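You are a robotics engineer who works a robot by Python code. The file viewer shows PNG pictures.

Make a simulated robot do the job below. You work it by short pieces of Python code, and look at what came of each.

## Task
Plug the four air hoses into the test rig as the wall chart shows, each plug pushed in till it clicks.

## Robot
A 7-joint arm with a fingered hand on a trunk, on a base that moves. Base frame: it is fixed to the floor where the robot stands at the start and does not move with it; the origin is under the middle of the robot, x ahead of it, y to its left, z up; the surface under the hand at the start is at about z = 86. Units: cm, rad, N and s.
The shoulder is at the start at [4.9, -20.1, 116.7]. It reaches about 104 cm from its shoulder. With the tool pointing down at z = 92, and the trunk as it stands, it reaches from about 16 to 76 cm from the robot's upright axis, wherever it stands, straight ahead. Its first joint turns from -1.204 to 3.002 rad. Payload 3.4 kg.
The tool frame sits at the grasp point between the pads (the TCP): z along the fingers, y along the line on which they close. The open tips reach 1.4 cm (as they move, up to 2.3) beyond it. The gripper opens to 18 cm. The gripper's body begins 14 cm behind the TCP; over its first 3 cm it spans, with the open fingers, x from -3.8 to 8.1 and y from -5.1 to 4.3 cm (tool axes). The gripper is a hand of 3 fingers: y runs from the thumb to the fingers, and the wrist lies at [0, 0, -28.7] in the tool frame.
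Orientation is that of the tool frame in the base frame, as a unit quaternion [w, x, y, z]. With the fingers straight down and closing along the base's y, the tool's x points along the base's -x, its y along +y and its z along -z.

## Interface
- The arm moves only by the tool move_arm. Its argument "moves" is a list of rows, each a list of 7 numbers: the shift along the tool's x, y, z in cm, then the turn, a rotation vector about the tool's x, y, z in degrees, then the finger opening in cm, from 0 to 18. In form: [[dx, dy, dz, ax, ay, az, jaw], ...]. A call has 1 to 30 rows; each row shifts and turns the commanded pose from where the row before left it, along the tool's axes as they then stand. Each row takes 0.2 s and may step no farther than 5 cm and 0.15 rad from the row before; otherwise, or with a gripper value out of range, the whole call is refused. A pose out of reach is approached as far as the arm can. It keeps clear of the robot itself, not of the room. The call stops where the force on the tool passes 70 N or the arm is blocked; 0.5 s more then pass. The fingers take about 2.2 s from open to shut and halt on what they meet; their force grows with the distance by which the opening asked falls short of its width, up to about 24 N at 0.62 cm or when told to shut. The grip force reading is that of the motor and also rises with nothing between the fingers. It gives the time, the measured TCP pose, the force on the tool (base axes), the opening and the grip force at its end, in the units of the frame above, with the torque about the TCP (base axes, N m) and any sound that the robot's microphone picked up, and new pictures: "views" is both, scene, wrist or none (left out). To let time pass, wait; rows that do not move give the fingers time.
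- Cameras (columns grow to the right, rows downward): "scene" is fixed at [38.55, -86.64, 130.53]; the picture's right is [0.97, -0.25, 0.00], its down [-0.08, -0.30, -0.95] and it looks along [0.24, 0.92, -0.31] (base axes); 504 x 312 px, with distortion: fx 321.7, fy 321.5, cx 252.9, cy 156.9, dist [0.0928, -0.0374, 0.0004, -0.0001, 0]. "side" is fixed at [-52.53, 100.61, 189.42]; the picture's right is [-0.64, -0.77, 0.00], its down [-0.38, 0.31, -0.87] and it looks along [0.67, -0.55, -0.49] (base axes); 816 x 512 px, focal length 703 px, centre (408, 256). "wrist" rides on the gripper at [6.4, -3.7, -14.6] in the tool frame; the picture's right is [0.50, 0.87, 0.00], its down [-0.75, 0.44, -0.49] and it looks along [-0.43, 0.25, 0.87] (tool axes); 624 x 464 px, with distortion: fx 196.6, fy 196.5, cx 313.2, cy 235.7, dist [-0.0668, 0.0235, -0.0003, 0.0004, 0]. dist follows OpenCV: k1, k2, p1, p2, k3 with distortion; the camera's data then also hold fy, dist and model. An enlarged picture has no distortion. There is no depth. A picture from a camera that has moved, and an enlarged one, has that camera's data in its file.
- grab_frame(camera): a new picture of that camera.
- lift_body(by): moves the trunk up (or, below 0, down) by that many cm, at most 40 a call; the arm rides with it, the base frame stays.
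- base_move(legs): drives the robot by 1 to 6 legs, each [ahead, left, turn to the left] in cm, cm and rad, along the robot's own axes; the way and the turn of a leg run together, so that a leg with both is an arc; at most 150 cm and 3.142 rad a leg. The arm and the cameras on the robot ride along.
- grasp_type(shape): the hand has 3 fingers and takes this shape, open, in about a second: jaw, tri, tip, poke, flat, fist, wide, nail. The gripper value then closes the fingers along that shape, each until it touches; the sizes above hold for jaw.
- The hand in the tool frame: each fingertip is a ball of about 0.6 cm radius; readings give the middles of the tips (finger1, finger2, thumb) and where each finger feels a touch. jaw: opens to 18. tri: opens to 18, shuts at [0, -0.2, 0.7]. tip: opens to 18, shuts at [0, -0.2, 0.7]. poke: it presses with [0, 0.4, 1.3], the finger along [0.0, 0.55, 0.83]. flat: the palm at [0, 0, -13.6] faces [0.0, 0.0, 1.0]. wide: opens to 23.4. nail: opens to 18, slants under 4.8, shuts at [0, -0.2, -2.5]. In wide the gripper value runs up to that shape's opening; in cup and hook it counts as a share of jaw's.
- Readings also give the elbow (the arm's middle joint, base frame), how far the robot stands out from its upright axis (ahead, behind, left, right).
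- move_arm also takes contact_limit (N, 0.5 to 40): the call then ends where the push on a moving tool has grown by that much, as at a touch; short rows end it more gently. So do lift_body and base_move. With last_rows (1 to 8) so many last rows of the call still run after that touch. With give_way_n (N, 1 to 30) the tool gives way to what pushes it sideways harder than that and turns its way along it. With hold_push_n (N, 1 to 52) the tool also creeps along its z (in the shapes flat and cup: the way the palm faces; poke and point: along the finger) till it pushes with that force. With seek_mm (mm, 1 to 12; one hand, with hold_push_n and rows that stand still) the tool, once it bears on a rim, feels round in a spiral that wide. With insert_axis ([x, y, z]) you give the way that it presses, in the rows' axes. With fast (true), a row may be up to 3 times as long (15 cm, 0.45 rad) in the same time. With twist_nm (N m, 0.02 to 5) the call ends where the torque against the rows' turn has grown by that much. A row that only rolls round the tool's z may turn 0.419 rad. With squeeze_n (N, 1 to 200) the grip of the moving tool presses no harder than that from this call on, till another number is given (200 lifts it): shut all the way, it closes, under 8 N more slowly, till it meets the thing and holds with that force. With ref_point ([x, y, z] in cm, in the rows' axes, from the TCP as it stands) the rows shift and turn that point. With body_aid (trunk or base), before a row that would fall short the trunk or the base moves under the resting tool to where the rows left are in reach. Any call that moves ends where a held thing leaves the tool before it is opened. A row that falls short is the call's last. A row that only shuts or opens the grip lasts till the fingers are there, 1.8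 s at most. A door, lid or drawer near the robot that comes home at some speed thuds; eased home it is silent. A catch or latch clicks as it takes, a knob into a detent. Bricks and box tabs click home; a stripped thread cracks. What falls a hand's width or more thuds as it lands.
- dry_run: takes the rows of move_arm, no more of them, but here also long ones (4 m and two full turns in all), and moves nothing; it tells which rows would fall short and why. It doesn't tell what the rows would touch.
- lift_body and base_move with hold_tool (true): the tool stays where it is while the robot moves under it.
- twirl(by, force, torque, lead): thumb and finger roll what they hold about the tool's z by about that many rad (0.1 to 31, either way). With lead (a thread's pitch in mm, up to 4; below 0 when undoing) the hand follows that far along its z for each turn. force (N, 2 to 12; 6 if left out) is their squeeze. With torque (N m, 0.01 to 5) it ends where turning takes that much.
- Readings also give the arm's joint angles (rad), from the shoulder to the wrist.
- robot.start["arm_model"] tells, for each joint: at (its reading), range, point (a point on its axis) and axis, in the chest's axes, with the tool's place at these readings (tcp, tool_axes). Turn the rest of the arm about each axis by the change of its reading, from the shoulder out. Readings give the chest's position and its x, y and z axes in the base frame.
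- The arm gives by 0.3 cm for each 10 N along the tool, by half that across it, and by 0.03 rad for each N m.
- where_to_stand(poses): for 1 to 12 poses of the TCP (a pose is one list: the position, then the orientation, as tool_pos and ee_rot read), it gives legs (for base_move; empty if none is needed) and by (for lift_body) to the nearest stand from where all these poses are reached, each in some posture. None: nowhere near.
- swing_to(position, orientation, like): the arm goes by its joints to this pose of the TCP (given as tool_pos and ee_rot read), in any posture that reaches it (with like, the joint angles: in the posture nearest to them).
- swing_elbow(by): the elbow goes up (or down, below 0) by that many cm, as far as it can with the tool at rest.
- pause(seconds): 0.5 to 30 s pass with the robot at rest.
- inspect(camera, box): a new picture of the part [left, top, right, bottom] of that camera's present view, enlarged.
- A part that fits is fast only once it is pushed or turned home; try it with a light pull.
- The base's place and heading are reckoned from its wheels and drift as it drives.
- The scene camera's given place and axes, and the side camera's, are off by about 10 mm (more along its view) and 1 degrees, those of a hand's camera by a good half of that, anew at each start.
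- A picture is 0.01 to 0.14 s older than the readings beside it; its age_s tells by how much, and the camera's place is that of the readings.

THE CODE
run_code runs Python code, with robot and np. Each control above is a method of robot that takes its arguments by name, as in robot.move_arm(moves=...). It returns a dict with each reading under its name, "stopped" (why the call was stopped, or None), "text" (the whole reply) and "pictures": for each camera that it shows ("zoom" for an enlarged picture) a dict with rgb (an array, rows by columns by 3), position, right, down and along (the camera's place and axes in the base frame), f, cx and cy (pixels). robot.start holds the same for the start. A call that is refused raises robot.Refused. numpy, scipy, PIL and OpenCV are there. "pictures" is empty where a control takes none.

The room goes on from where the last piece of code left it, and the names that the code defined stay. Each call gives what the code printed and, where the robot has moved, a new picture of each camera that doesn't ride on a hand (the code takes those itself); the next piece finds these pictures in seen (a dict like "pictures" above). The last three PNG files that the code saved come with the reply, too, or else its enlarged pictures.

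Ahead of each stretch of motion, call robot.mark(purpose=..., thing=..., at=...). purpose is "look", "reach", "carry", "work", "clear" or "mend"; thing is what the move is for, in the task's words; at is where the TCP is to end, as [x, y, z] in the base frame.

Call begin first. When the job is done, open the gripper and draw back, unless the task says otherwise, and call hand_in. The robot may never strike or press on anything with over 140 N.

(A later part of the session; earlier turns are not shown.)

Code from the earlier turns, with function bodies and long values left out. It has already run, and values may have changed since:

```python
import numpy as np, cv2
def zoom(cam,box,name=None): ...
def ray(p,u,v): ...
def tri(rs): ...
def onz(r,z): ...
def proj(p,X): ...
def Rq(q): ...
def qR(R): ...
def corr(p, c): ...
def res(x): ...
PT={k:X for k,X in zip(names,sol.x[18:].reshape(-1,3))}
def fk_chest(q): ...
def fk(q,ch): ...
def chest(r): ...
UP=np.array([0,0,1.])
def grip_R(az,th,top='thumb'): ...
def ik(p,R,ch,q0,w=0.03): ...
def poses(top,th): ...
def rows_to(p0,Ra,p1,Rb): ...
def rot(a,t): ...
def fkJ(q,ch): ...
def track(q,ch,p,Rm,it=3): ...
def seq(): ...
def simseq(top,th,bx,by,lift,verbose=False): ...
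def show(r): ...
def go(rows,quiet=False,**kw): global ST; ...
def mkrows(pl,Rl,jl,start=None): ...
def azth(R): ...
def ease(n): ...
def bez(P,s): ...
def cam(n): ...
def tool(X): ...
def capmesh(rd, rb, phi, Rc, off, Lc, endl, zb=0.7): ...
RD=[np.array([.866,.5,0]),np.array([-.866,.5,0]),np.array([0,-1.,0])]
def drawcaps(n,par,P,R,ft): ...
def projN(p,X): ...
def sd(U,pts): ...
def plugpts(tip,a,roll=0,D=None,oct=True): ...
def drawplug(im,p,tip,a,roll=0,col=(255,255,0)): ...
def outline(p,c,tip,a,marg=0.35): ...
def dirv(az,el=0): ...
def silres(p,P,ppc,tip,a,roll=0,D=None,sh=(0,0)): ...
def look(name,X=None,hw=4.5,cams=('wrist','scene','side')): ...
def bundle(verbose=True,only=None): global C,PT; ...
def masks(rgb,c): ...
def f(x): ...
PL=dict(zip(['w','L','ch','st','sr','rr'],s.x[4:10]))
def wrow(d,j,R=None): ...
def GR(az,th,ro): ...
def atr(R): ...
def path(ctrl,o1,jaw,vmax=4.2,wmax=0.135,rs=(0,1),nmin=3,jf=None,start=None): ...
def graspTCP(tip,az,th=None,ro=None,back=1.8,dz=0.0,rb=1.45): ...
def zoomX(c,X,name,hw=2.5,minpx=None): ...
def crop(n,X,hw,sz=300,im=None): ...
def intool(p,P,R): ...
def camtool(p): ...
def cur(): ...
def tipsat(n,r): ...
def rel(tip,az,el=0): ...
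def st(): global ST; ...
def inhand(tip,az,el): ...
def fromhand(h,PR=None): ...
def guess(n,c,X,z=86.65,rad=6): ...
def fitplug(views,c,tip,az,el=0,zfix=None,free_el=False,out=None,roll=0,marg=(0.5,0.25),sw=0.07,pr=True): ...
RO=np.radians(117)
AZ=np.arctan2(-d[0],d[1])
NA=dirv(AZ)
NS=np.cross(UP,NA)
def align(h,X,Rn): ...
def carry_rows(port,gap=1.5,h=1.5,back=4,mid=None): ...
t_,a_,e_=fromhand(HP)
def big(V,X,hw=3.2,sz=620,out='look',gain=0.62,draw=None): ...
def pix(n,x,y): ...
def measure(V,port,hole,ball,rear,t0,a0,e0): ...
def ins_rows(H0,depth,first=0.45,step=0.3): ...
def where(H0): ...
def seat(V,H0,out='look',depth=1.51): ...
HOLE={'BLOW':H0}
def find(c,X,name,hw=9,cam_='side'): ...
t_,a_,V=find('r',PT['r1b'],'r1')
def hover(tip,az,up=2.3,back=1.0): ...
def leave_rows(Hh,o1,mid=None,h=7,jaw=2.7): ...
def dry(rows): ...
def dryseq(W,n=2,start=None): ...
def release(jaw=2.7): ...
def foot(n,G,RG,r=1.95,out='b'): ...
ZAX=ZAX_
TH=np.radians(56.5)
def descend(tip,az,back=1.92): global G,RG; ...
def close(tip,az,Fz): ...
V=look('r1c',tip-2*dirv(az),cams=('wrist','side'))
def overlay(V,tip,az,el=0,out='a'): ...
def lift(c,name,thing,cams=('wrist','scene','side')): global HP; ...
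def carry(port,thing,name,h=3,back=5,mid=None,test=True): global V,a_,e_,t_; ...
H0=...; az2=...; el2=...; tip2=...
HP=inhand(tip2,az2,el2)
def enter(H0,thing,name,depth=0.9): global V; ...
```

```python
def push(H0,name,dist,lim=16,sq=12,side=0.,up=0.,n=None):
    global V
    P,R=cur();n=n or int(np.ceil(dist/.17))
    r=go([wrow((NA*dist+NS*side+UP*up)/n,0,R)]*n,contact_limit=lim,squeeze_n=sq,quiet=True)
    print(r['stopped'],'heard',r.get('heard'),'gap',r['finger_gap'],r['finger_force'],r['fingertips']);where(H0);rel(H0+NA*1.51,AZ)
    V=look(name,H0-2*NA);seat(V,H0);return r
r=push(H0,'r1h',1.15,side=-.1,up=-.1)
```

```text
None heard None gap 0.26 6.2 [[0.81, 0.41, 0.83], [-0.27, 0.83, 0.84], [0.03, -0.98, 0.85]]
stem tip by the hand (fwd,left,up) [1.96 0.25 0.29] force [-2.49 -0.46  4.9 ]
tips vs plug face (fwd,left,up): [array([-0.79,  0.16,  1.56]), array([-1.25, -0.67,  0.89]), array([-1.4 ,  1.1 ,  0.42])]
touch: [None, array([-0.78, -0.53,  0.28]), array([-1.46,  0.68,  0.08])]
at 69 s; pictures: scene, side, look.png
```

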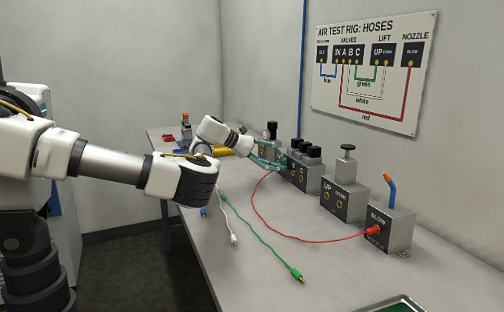

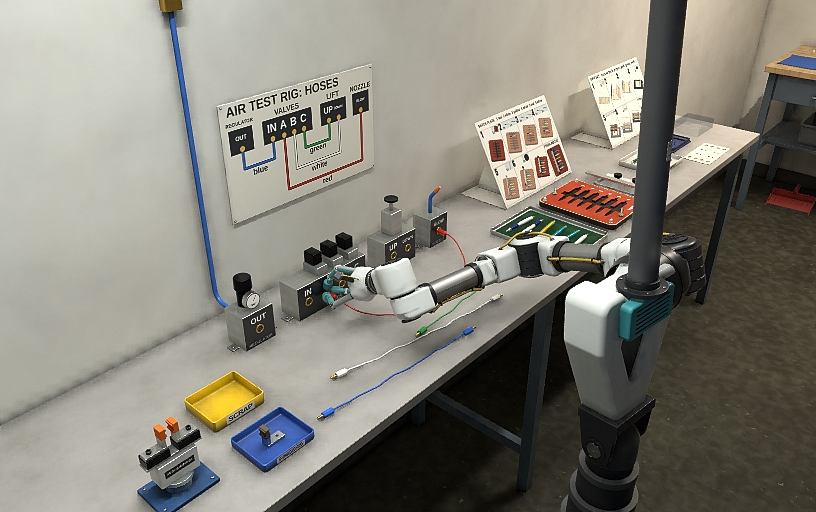

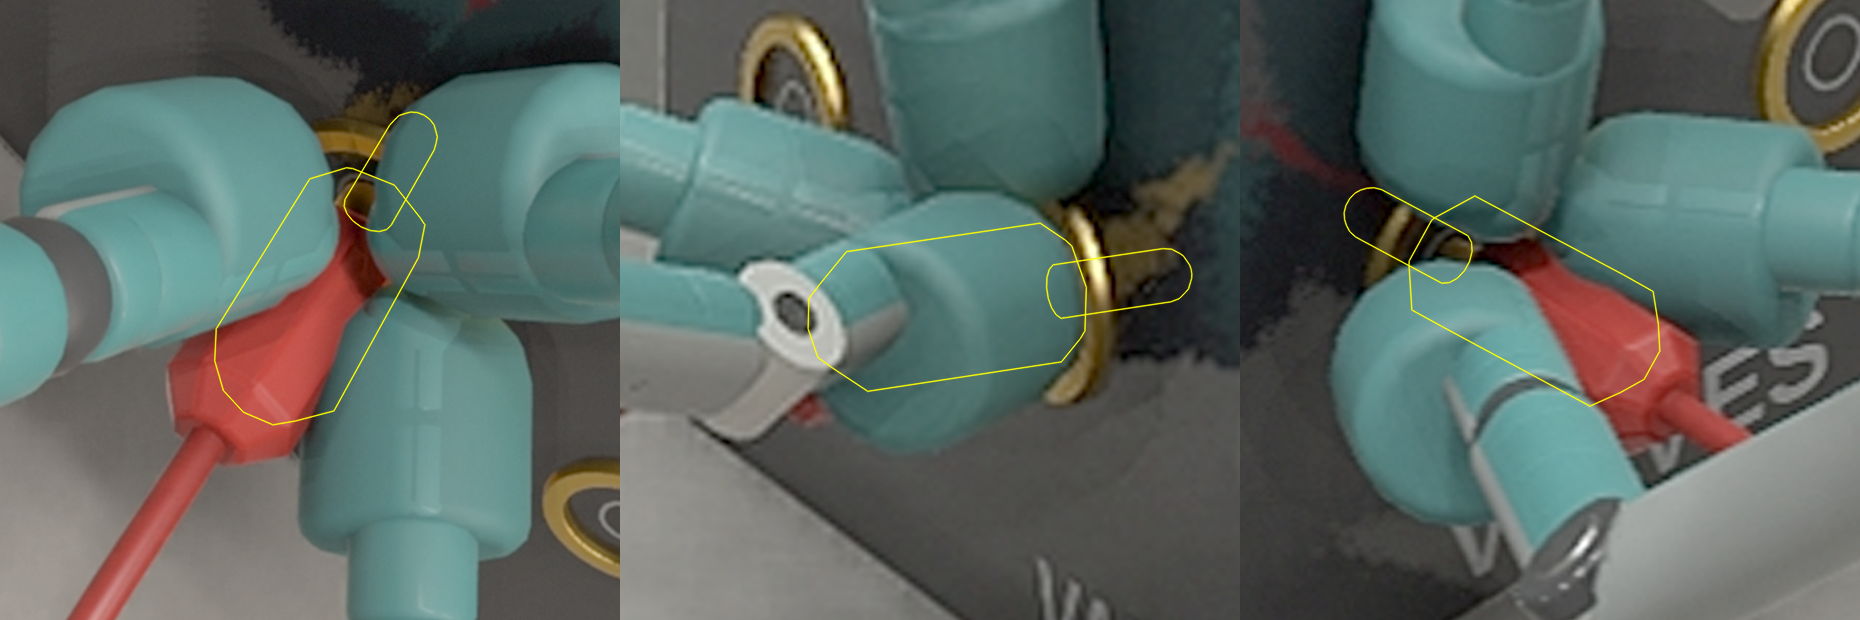

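```python
P,R=cur()
robot.mark(purpose='mend',thing='red plug in A',at=[float(x) for x in P-NA*1.5-UP*.5])
r=go([wrow([0,0,0],2.1,R),wrow(-NA*.8,2.6,R),wrow(-NA*.8-UP*.35-NS*.1,2.6,R)],quiet=True);print(r['stopped'],r['contact_force'],r['fingertips'],r.get('touch'));where(H0)
V=look('r1i',H0-2.5*NA);big(V,H0-2*NA,hw=3.6)
```

```text
None [0.3, 0.0, -0.1] [[1.68, 0.97, 0.71], [-1.66, 1.0, 0.72], [0.01, -1.89, 0.64]] None
stem tip by the hand (fwd,left,up) [ 0.47  0.03 -0.33] force [ 0.3  -0.04 -0.1 ]
at 71 s; pictures: scene, side, look.png
```

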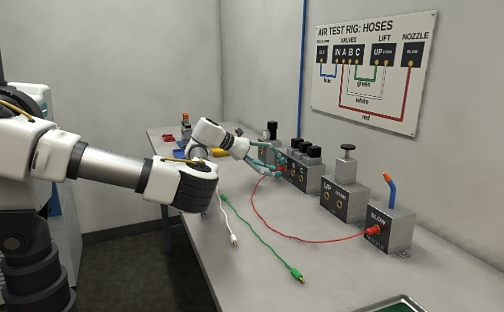

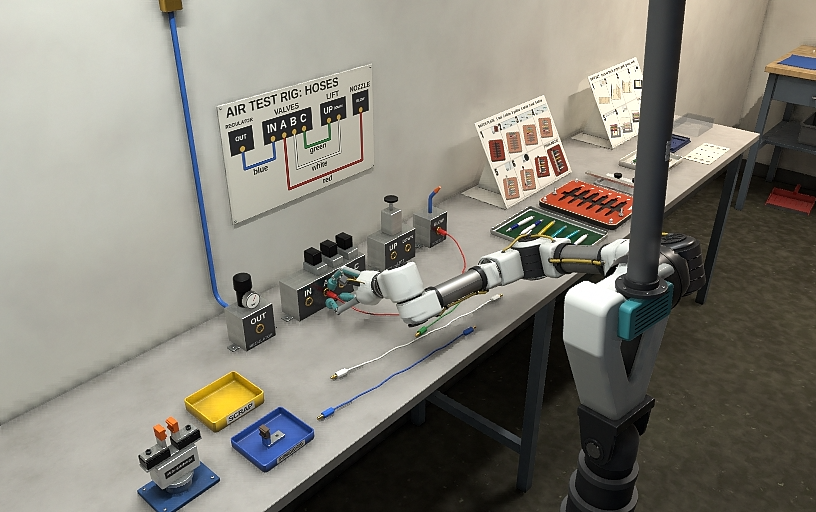

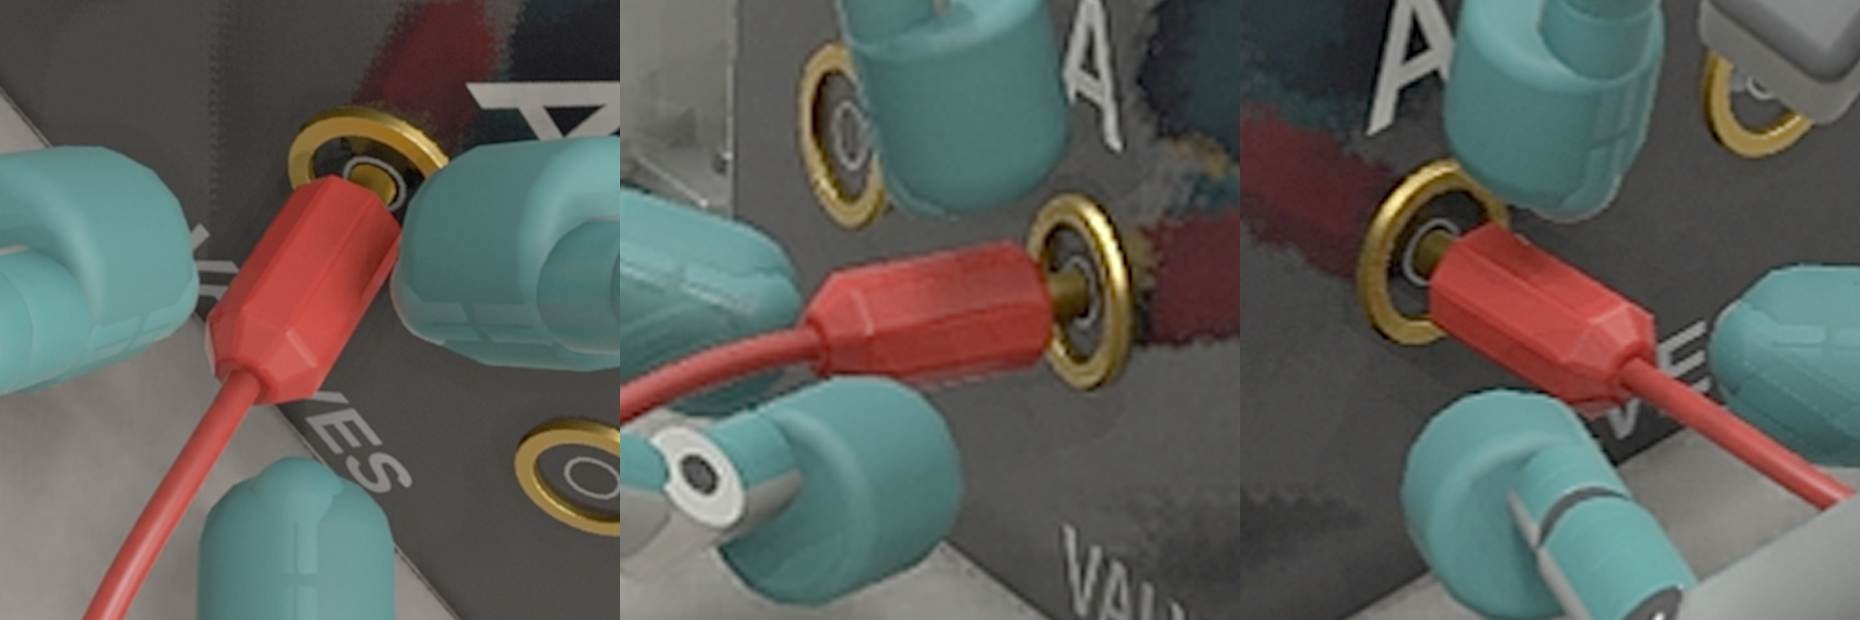

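```python
tq,aq,eq=fitplug(V,'r',H0+NA*.85,AZ,free_el=True,out='a',roll=.3,marg=(.3,.2));dep=(tq-H0)@NA;print('depth',dep,(tq-H0)@NS,(tq-H0)[2])
P,R=cur();o=atr(R)
def chuck(tq,R,back=2.1,dz=-0.35,rb=1.22): return tq-NA*(PL['st']+back)+UP*dz-R.apply((RD[1]+RD[2])*rb/2+[0,0,.7])
G=chuck(tq,R);print(P,G)
r=go([wrow(G-P,2.6,R),wrow([0,0,0],2.6,R),wrow([0,0,0],0,R),wrow([0,0,0],0,R),wrow([0,0,0],0,R),wrow([0,0,0],0,R)],squeeze_n=16,quiet=True)
print(r['contact_force'],r['finger_gap'],r['finger_force'],r['fingertips']);rel(tq,AZ)
```

```text
tip [77.77 16.93 90.6 ] az,el,roll [ 9.46  3.85 31.38] shifts [ 0.02 -0.06  0.03  0.05  0.12  0.02  0.97] n [170, 90, 114] cost 66.0
depth 0.9525214350664603 0.2045277167932402 0.09115812338781382
[73.42 16.15 91.1 ] [73.91 16.38 91.13]
[2.0, -0.4, 2.6] 1.28 16.4 [[0.6, 0.34, 0.54], [-1.04, 0.84, 0.73], [-0.04, -0.97, 0.57]]
tips vs plug face (fwd,left,up): [array([-1.59, -0.22,  0.88]), array([-2.17, -1.37, -0.28]), array([-2.1 ,  0.7 , -0.13])]
touch: [array([-1.11, -0.4 ,  0.43]), array([-2.35, -1.03, -0.2 ]), array([-2.1 ,  0.47, -0.07])]
at 74 s; pictures: scene, side, a.png
```

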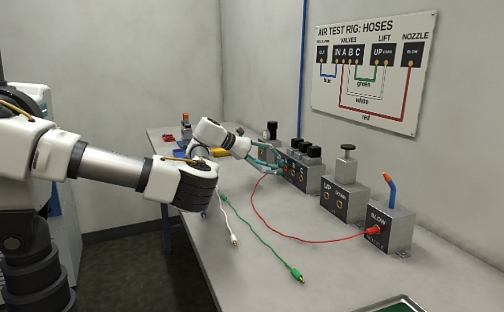

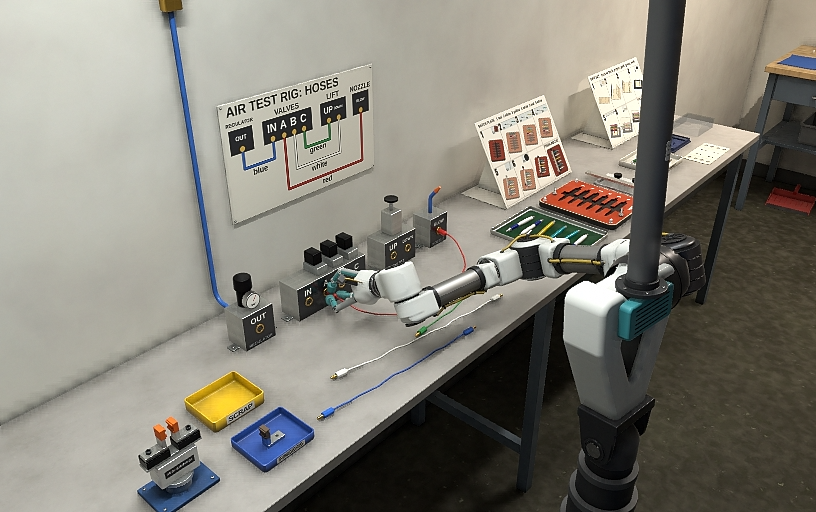

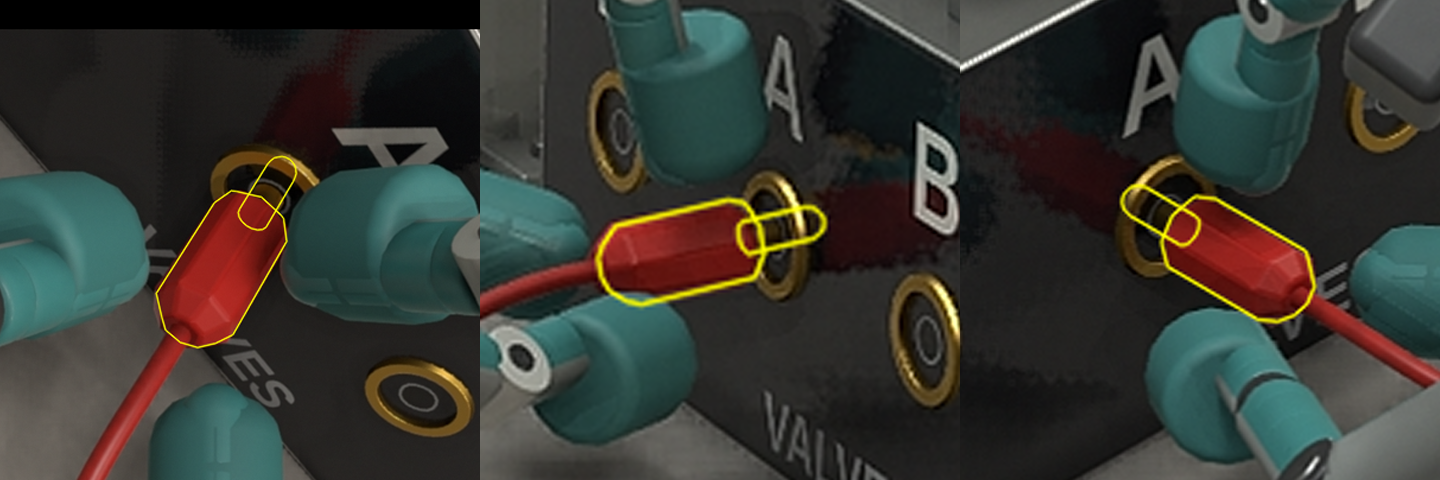

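```python
HP=inhand(H0+NA*.9,AZ,0)
robot.mark(purpose='work',thing='push red plug into A',at=[float(x) for x in cur()[0]+NA*.7])
r=push(H0,'r1j',1.15,lim=22,sq=16)
```

```text
None heard None gap 1.42 16.0 [[0.33, 0.28, 0.44], [-1.2, 0.73, 0.63], [-0.04, -0.97, 0.57]]
stem tip by the hand (fwd,left,up) [1.3  0.01 0.23] force [-13.79  -0.41   7.3 ]
tips vs plug face (fwd,left,up): [array([-1.98, -0.06,  1.03]), array([-2.51, -1.11, -0.06]), array([-2.26,  0.91,  0.2 ])]
touch: [array([-1.45,  0.03,  0.62]), array([-2.52, -0.67,  0.02]), array([-2.3 ,  0.58,  0.21])]
at 75 s; pictures: scene, side, look.png
```

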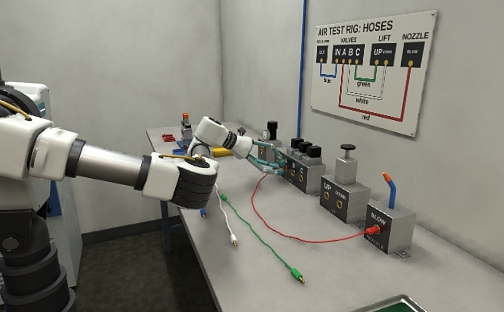

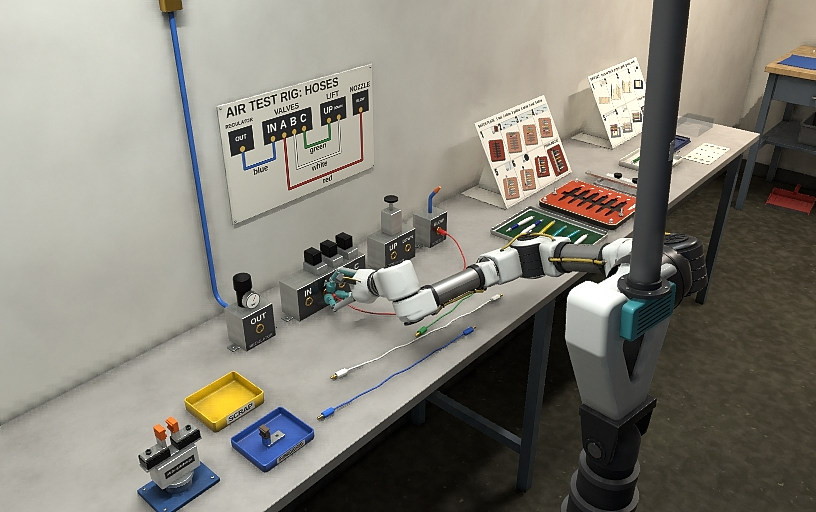

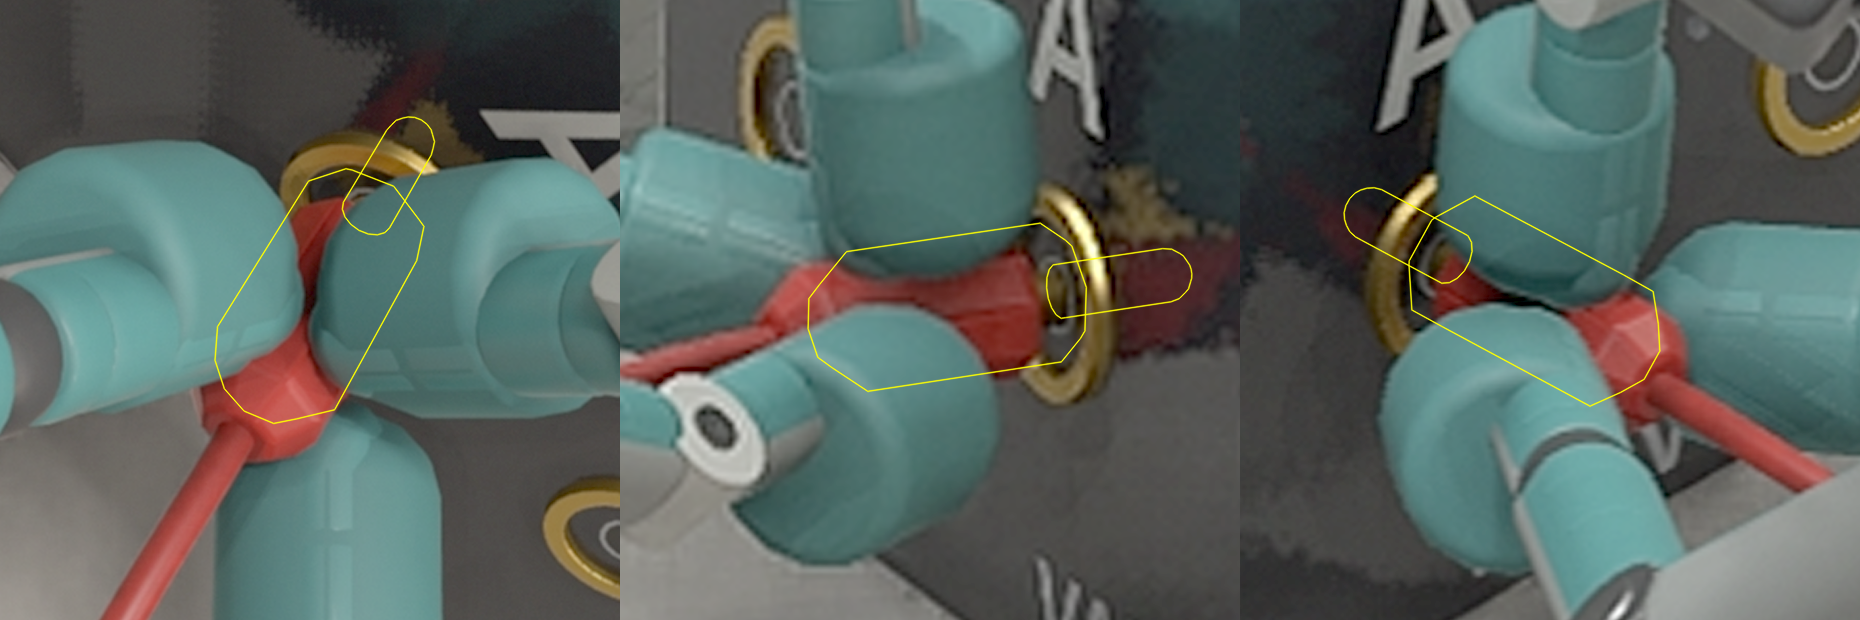

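```python
P,R=cur()
r=go([wrow(UP*.17+NA*.05,0,R),wrow(UP*.15+NA*.1,0,R),wrow(NA*.12,0,R),wrow(NA*.1,0,R)],quiet=True)
print(r['stopped'],'heard',r.get('heard'),'gap',r['finger_gap'],r['finger_force'],r['fingertips']);where(H0);rel(H0+NA*1.51,AZ)
V=look('r1k',H0-2*NA);seat(V,H0)
```

```text
None heard None gap 0.7 0.1 [[0.35, 0.16, 0.56], [-0.46, 0.95, 0.66], [-0.05, -0.91, 0.76]]
stem tip by the hand (fwd,left,up) [2.23 0.05 0.49] force [-1.91 -0.64  6.3 ]
tips vs plug face (fwd,left,up): [array([-0.96,  0.08,  1.19]), array([-1.15, -0.97,  0.82]), array([-1.17,  0.88,  0.37])]
touch: [None, array([-0.8 , -0.55,  0.31]), array([-1.27,  0.54,  0.24])]
at 77 s; pictures: scene, side, look.png
```

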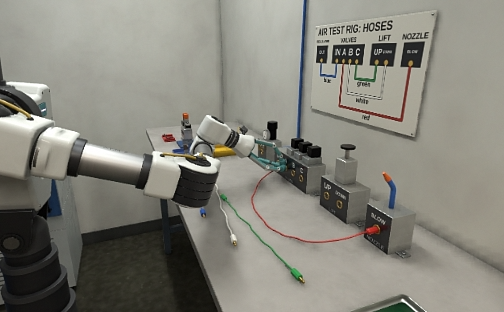

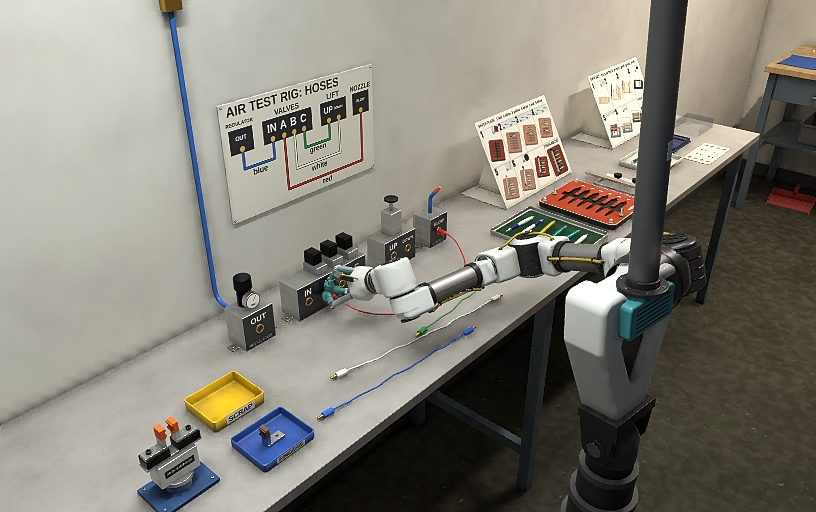

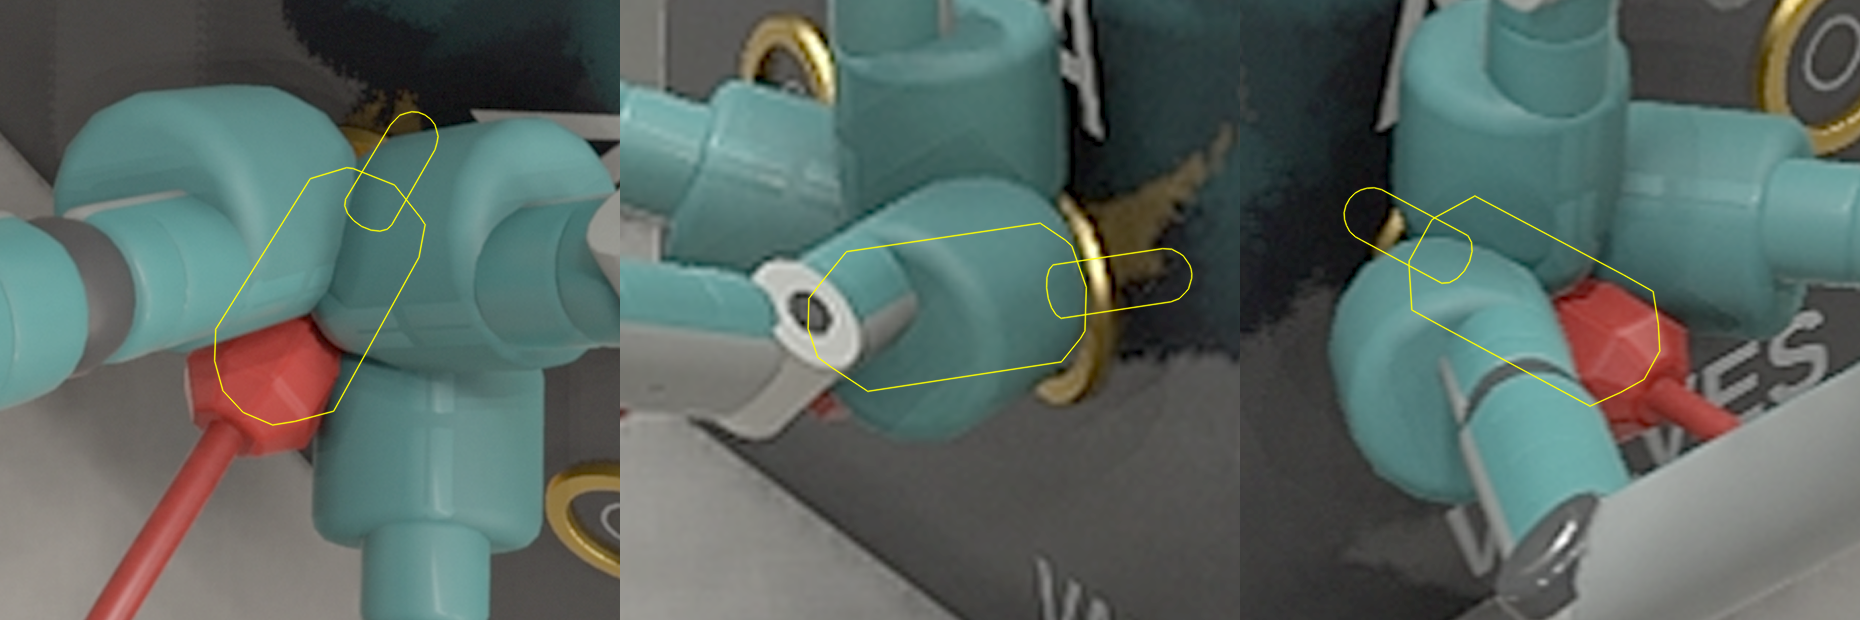

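```python
THP=np.radians(70);ROP=np.radians(120)
def behind(H0,depth,gap=0.65,rb=0.92,dz=-0.05):
    R=GR(AZ,THP,ROP);return H0+NA*(depth-4.21-gap)+UP*dz-R.apply((RD[1]+RD[2])*rb/2+[0,0,.7]),R
P,R=cur();B,RB_=behind(H0,1.0);print(P,B)
# the commanded pose sits about 0.3 below and 0.1 ahead of the measured one under the present load
robot.mark(purpose='mend',thing='red plug in A',at=[float(x) for x in B])
r=go([wrow([0,0,0],2.2,R),wrow(-NA*.9,2.4,R),wrow(-NA*.7,2.4,R)],quiet=True);print(r['contact_force'],r.get('touch'))
r=go(path([B],[AZ,THP,ROP],2.2,vmax=.8),quiet=True);print(r['stopped'],cur()[0],B,r['contact_force'],r.get('touch'),r['joint angles'],r['elbow'])
V=look('r1l',H0-3*NA);tq,aq,eq=fitplug(V,'r',H0+NA*1.0,AZ,free_el=True,out='a',roll=.4,marg=(.3,.2));print('depth',(tq-H0)@NA);rel(tq,aq,eq)
```

```text
[75.21 16.49 91.66] [72.53 16.   91.13]
[0.0, -0.1, 0.2] None
None [72.62 15.86 91.13] [72.53 16.   91.13] [-0.7, -0.3, 0.3] None [1.225, 0.166, -1.656, 1.665, -0.115, -1.379, 2.658] [39.6, -23.33, 100.32]
tip [77.89 16.74 90.51] az,el,roll [ 9.18  0.68 36.23] shifts [ 0.03  0.   -0.01  0.   -0.03  0.1   0.98] n [132, 93, 94] cost 60.9
depth 1.0507433536579724
tips vs plug face (fwd,left,up): [array([-2.55, -0.13,  2.13]), array([-3.56, -1.52, -0.38]), array([-3.39,  1.53, -0.46])]
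at 81 s; pictures: scene, side, look.png, a.png
```

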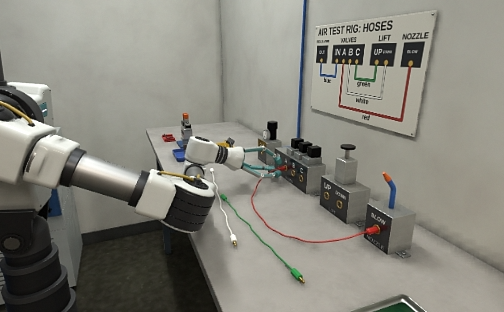

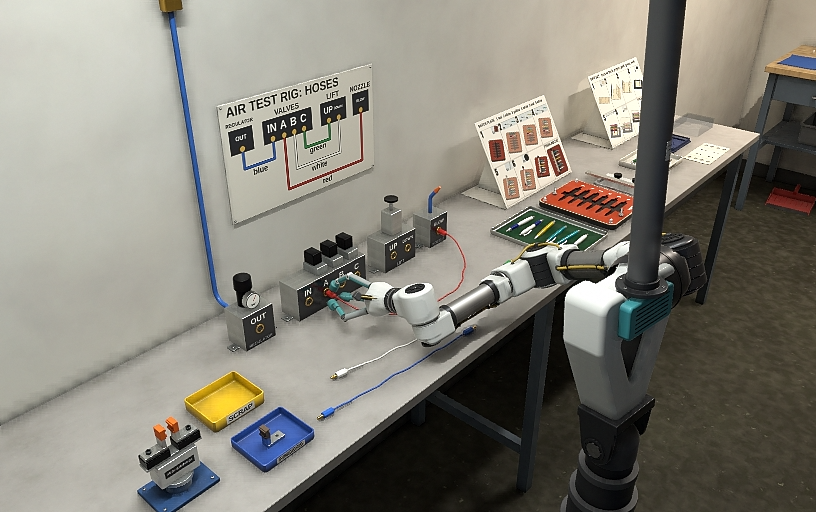

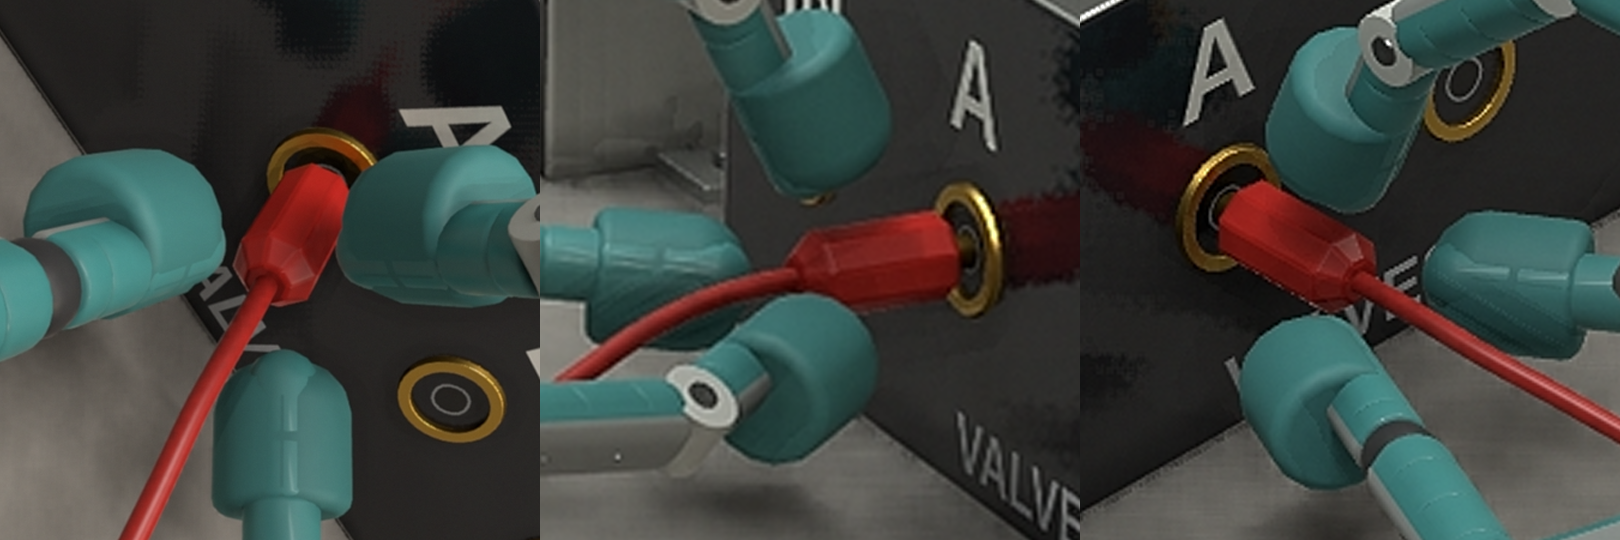

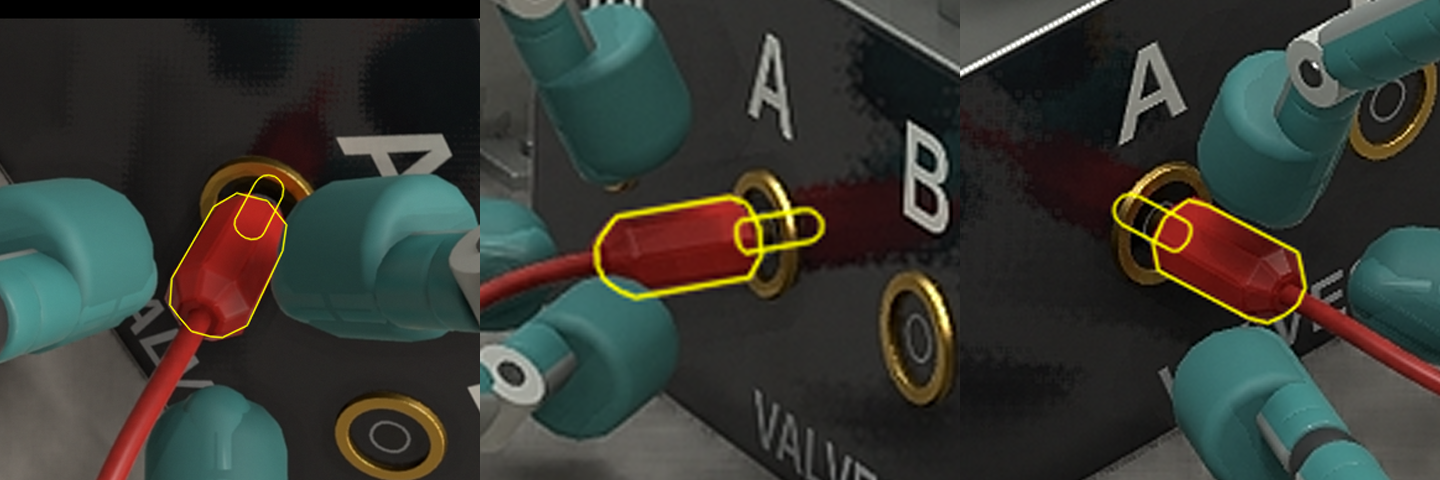

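```python
P,R=cur();HP=inhand(H0+NA*(1.05-.3),AZ,0)
robot.mark(purpose='work',thing='push red plug into A',at=[float(x) for x in P+NA*.9])
rows=[wrow(-UP*.07,0.65,R),wrow([0,0,0],0.65,R)]+[wrow(NA*.17,0.65,R)]*9
r=go(rows,contact_limit=26,squeeze_n=200,quiet=True)
print(r['stopped'],'heard',r.get('heard'),'gap',r['finger_gap'],r['finger_force'],r['fingertips']);where(H0);rel(H0+NA*1.51,AZ)
V=look('r1m',H0-2*NA);seat(V,H0)
```

```text
None heard None gap 0.75 4.7 [[0.7, 0.38, 0.68], [-1.14, 0.48, 0.73], [0.02, -0.91, 0.73]]
stem tip by the hand (fwd,left,up) [ 1.61  0.3  -0.08] force [-10.62  -0.15   0.3 ]
tips vs plug face (fwd,left,up): [array([-2.46,  0.18,  1.05]), array([-2.95, -0.83, -0.42]), array([-2.85,  0.96, -0.13])]
touch: [array([-2.44,  0.1 ,  0.43]), array([-2.79, -0.46, -0.32]), array([-2.72,  0.67, -0.09])]
at 84 s; pictures: scene, side, look.png
```

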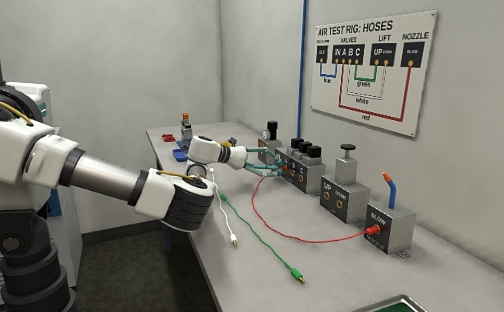

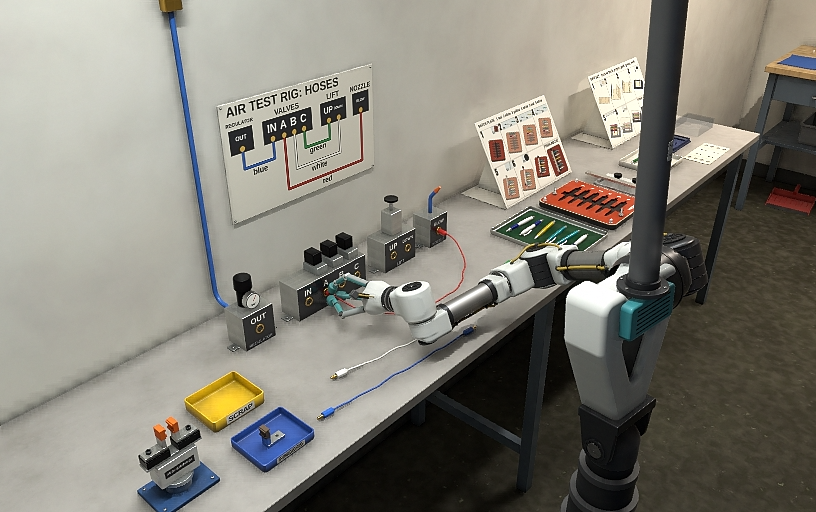

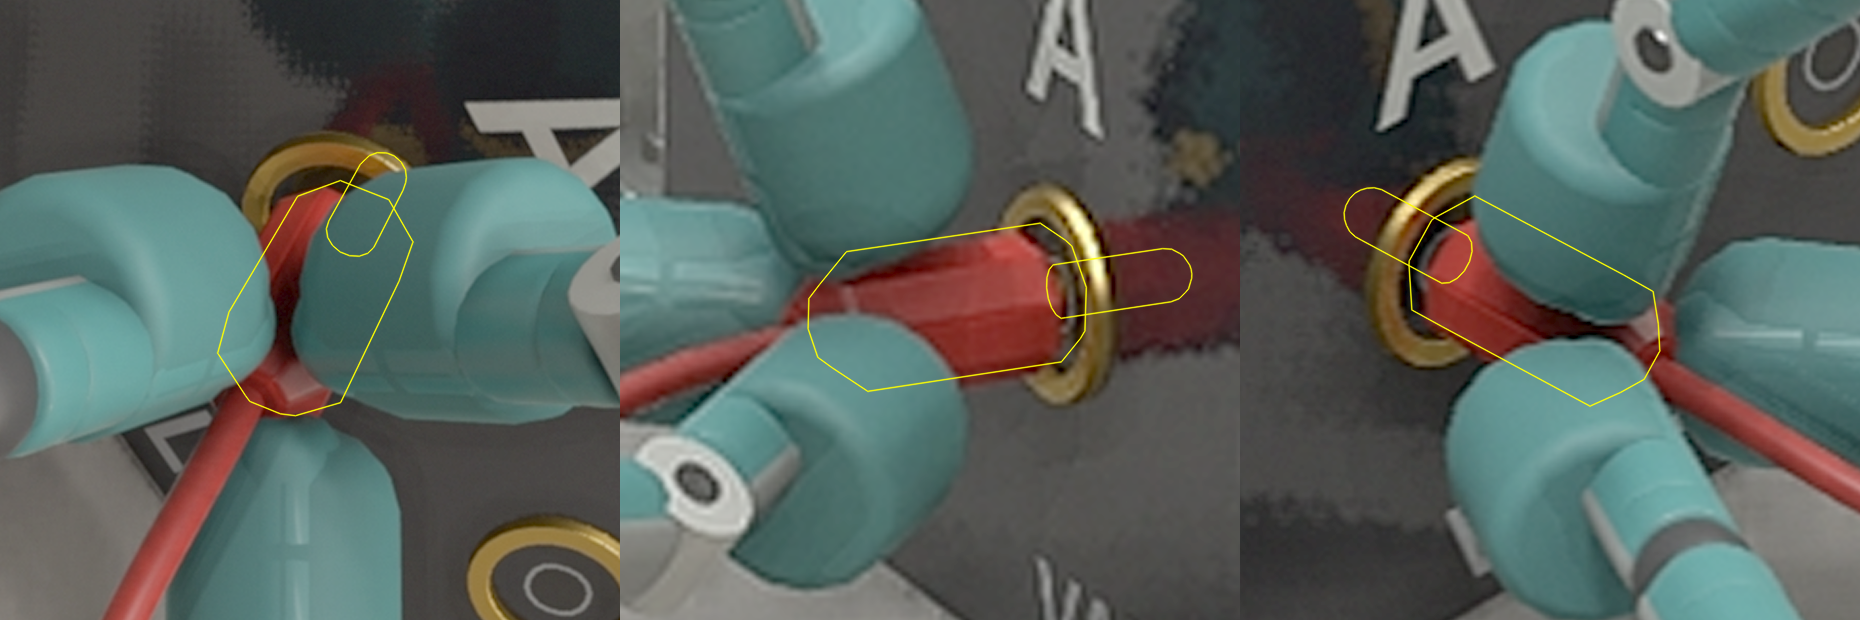

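```python
P,R=cur()
r=go([wrow(NA*.15,0.65,R)]*4,contact_limit=17,quiet=True)
print(r['stopped'],'heard',r.get('heard'),'gap',r['finger_gap'],r['finger_force'],r['fingertips']);where(H0);rel(H0+NA*1.51,AZ)
V=look('r1n',H0-2*NA);seat(V,H0)
```

```text
None heard snap gap 0.73 3.8 [[0.5, 0.37, 0.58], [-1.17, 0.64, 0.69], [0.04, -0.81, 0.65]]
stem tip by the hand (fwd,left,up) [1.98 0.35 0.06] force [-17.44  -0.51   1.4 ]
tips vs plug face (fwd,left,up): [array([-2.3 ,  0.12,  1.08]), array([-2.64, -0.95, -0.19]), array([-2.58,  0.91,  0.13])]
touch: [array([-2.21,  0.21,  0.64]), array([-2.42, -0.54, -0.14]), array([-2.35,  0.63,  0.11])]
at 85 s; pictures: scene, side, look.png
```

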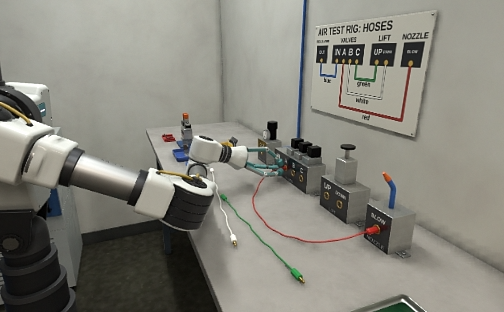

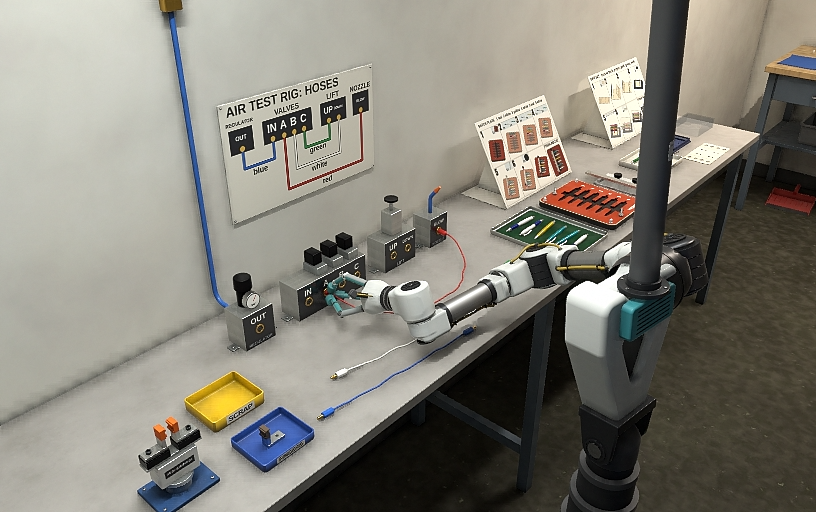

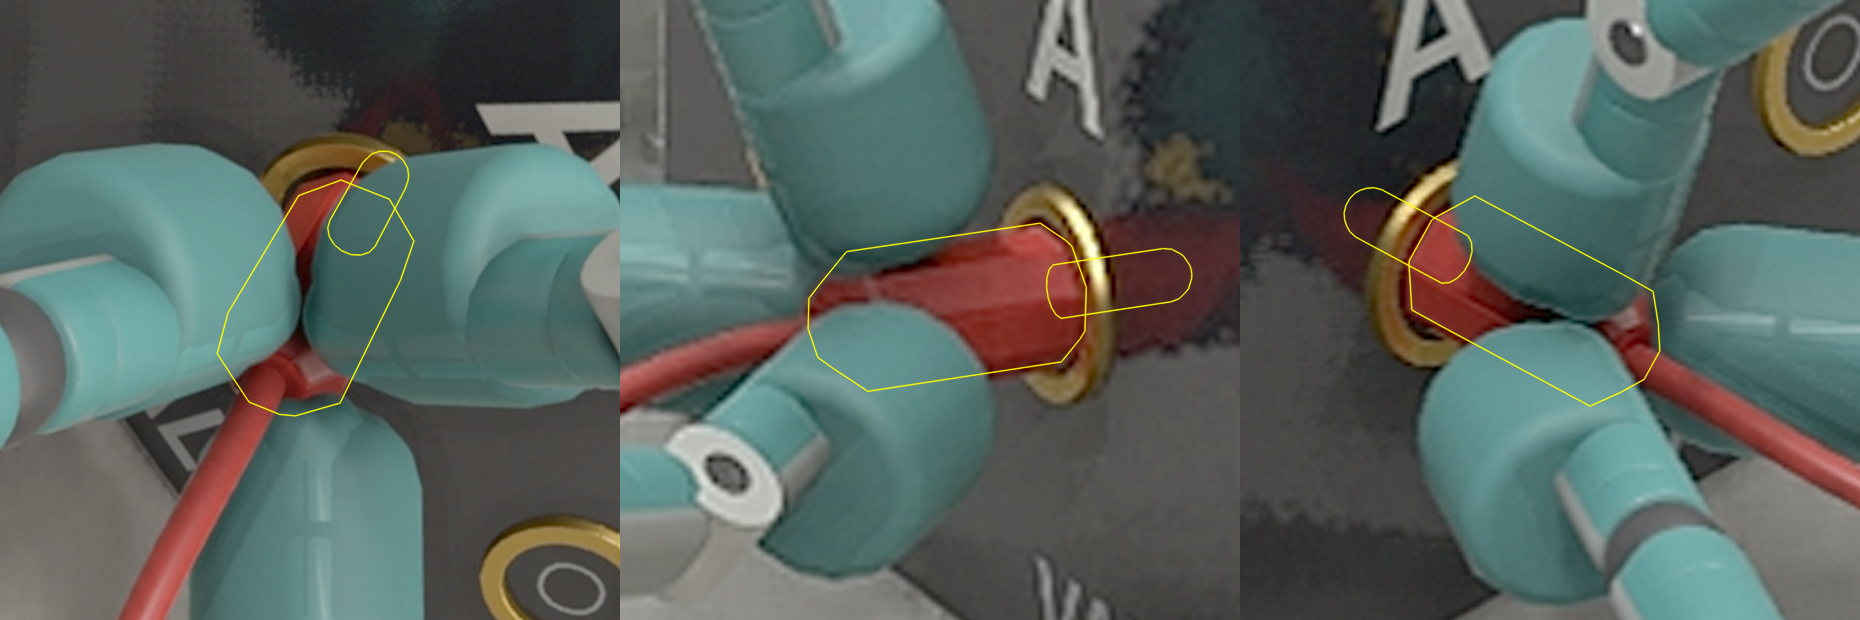

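```python
HOLE['A']=H0
def masks(rgb,c):
    h=cv2.cvtColor(cv2.GaussianBlur(rgb,(0,0),0.8),cv2.COLOR_RGB2HSV_FULL).astype(float);H=h[...,0]*360/256;Sa=h[...,1]/255;V=h[...,2]
    brass=(H>22)&(H<62)&(Sa>.5)&(V>35)
    teal=(H>160)&(H<200)&(Sa>.25)
    m={'r':((H<18)|(H>340))&(Sa>.58)&(V>45),'g':(H>95)&(H<155)&(Sa>.42)&(V>30),'b':(H>205)&(H<245)&(Sa>.45)&(V>40)}.get(c)
    if m is None: m=(Sa<.25)&(V>np.percentile(V[Sa<.25],70)*1.1)
    return m,brass,teal
a=PT['w1tip']-PT['w1b'];t_,a_=PT['w1tip'].copy(),np.arctan2(a[1],a[0])
V=look('w1a',t_-2*dirv(a_),cams=('scene','side'))
tip,az,_=fitplug(V[1:],'w',t_,a_,zfix=ZAX,out='a');print(t_,np.degrees(a_))
def unpush(jaw=2.7):
    P,R=cur();P2=P-NA*1.6+UP*.1
    return [wrow(-NA*.6,0.65,R),wrow(-NA*1.0+UP*.1,jaw,R)],(P2+NA*.6,R)   # the commanded pose leads the loaded tool by about 0.6
def transit(Hh,o1,h=6,mid=None):
    rows,s0=unpush()
    return rows+list(path([s0[0]-NA*5+UP*h*.8]+(mid or [])+[Hh+UP*h-dirv(o1[0])*2,Hh],o1,2.7,start=s0,rs=(0.05,.95)))
Hh,G,RG=hover(tip,az,up=2.0,back=.3);rows=transit(Hh,[az,TH,RO]);print(len(rows));dry(rows)
```

```text
tip [51.84 32.98 86.68] az,el,roll [88.48 -0.07  4.13] shifts [ 0. -0.  1.] n [176] cost 20.5
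[51.39 32.96 86.71] 93.82056731739138
18
every row is in reach
fingertips at the last pose, as now bent (base frame): [[52.4, 29.7, 89.6], [53.3, 29.0, 88.5], [51.6, 29.3, 88.7]]
at 85 s; pictures: scene, side, look.png, a.png
```

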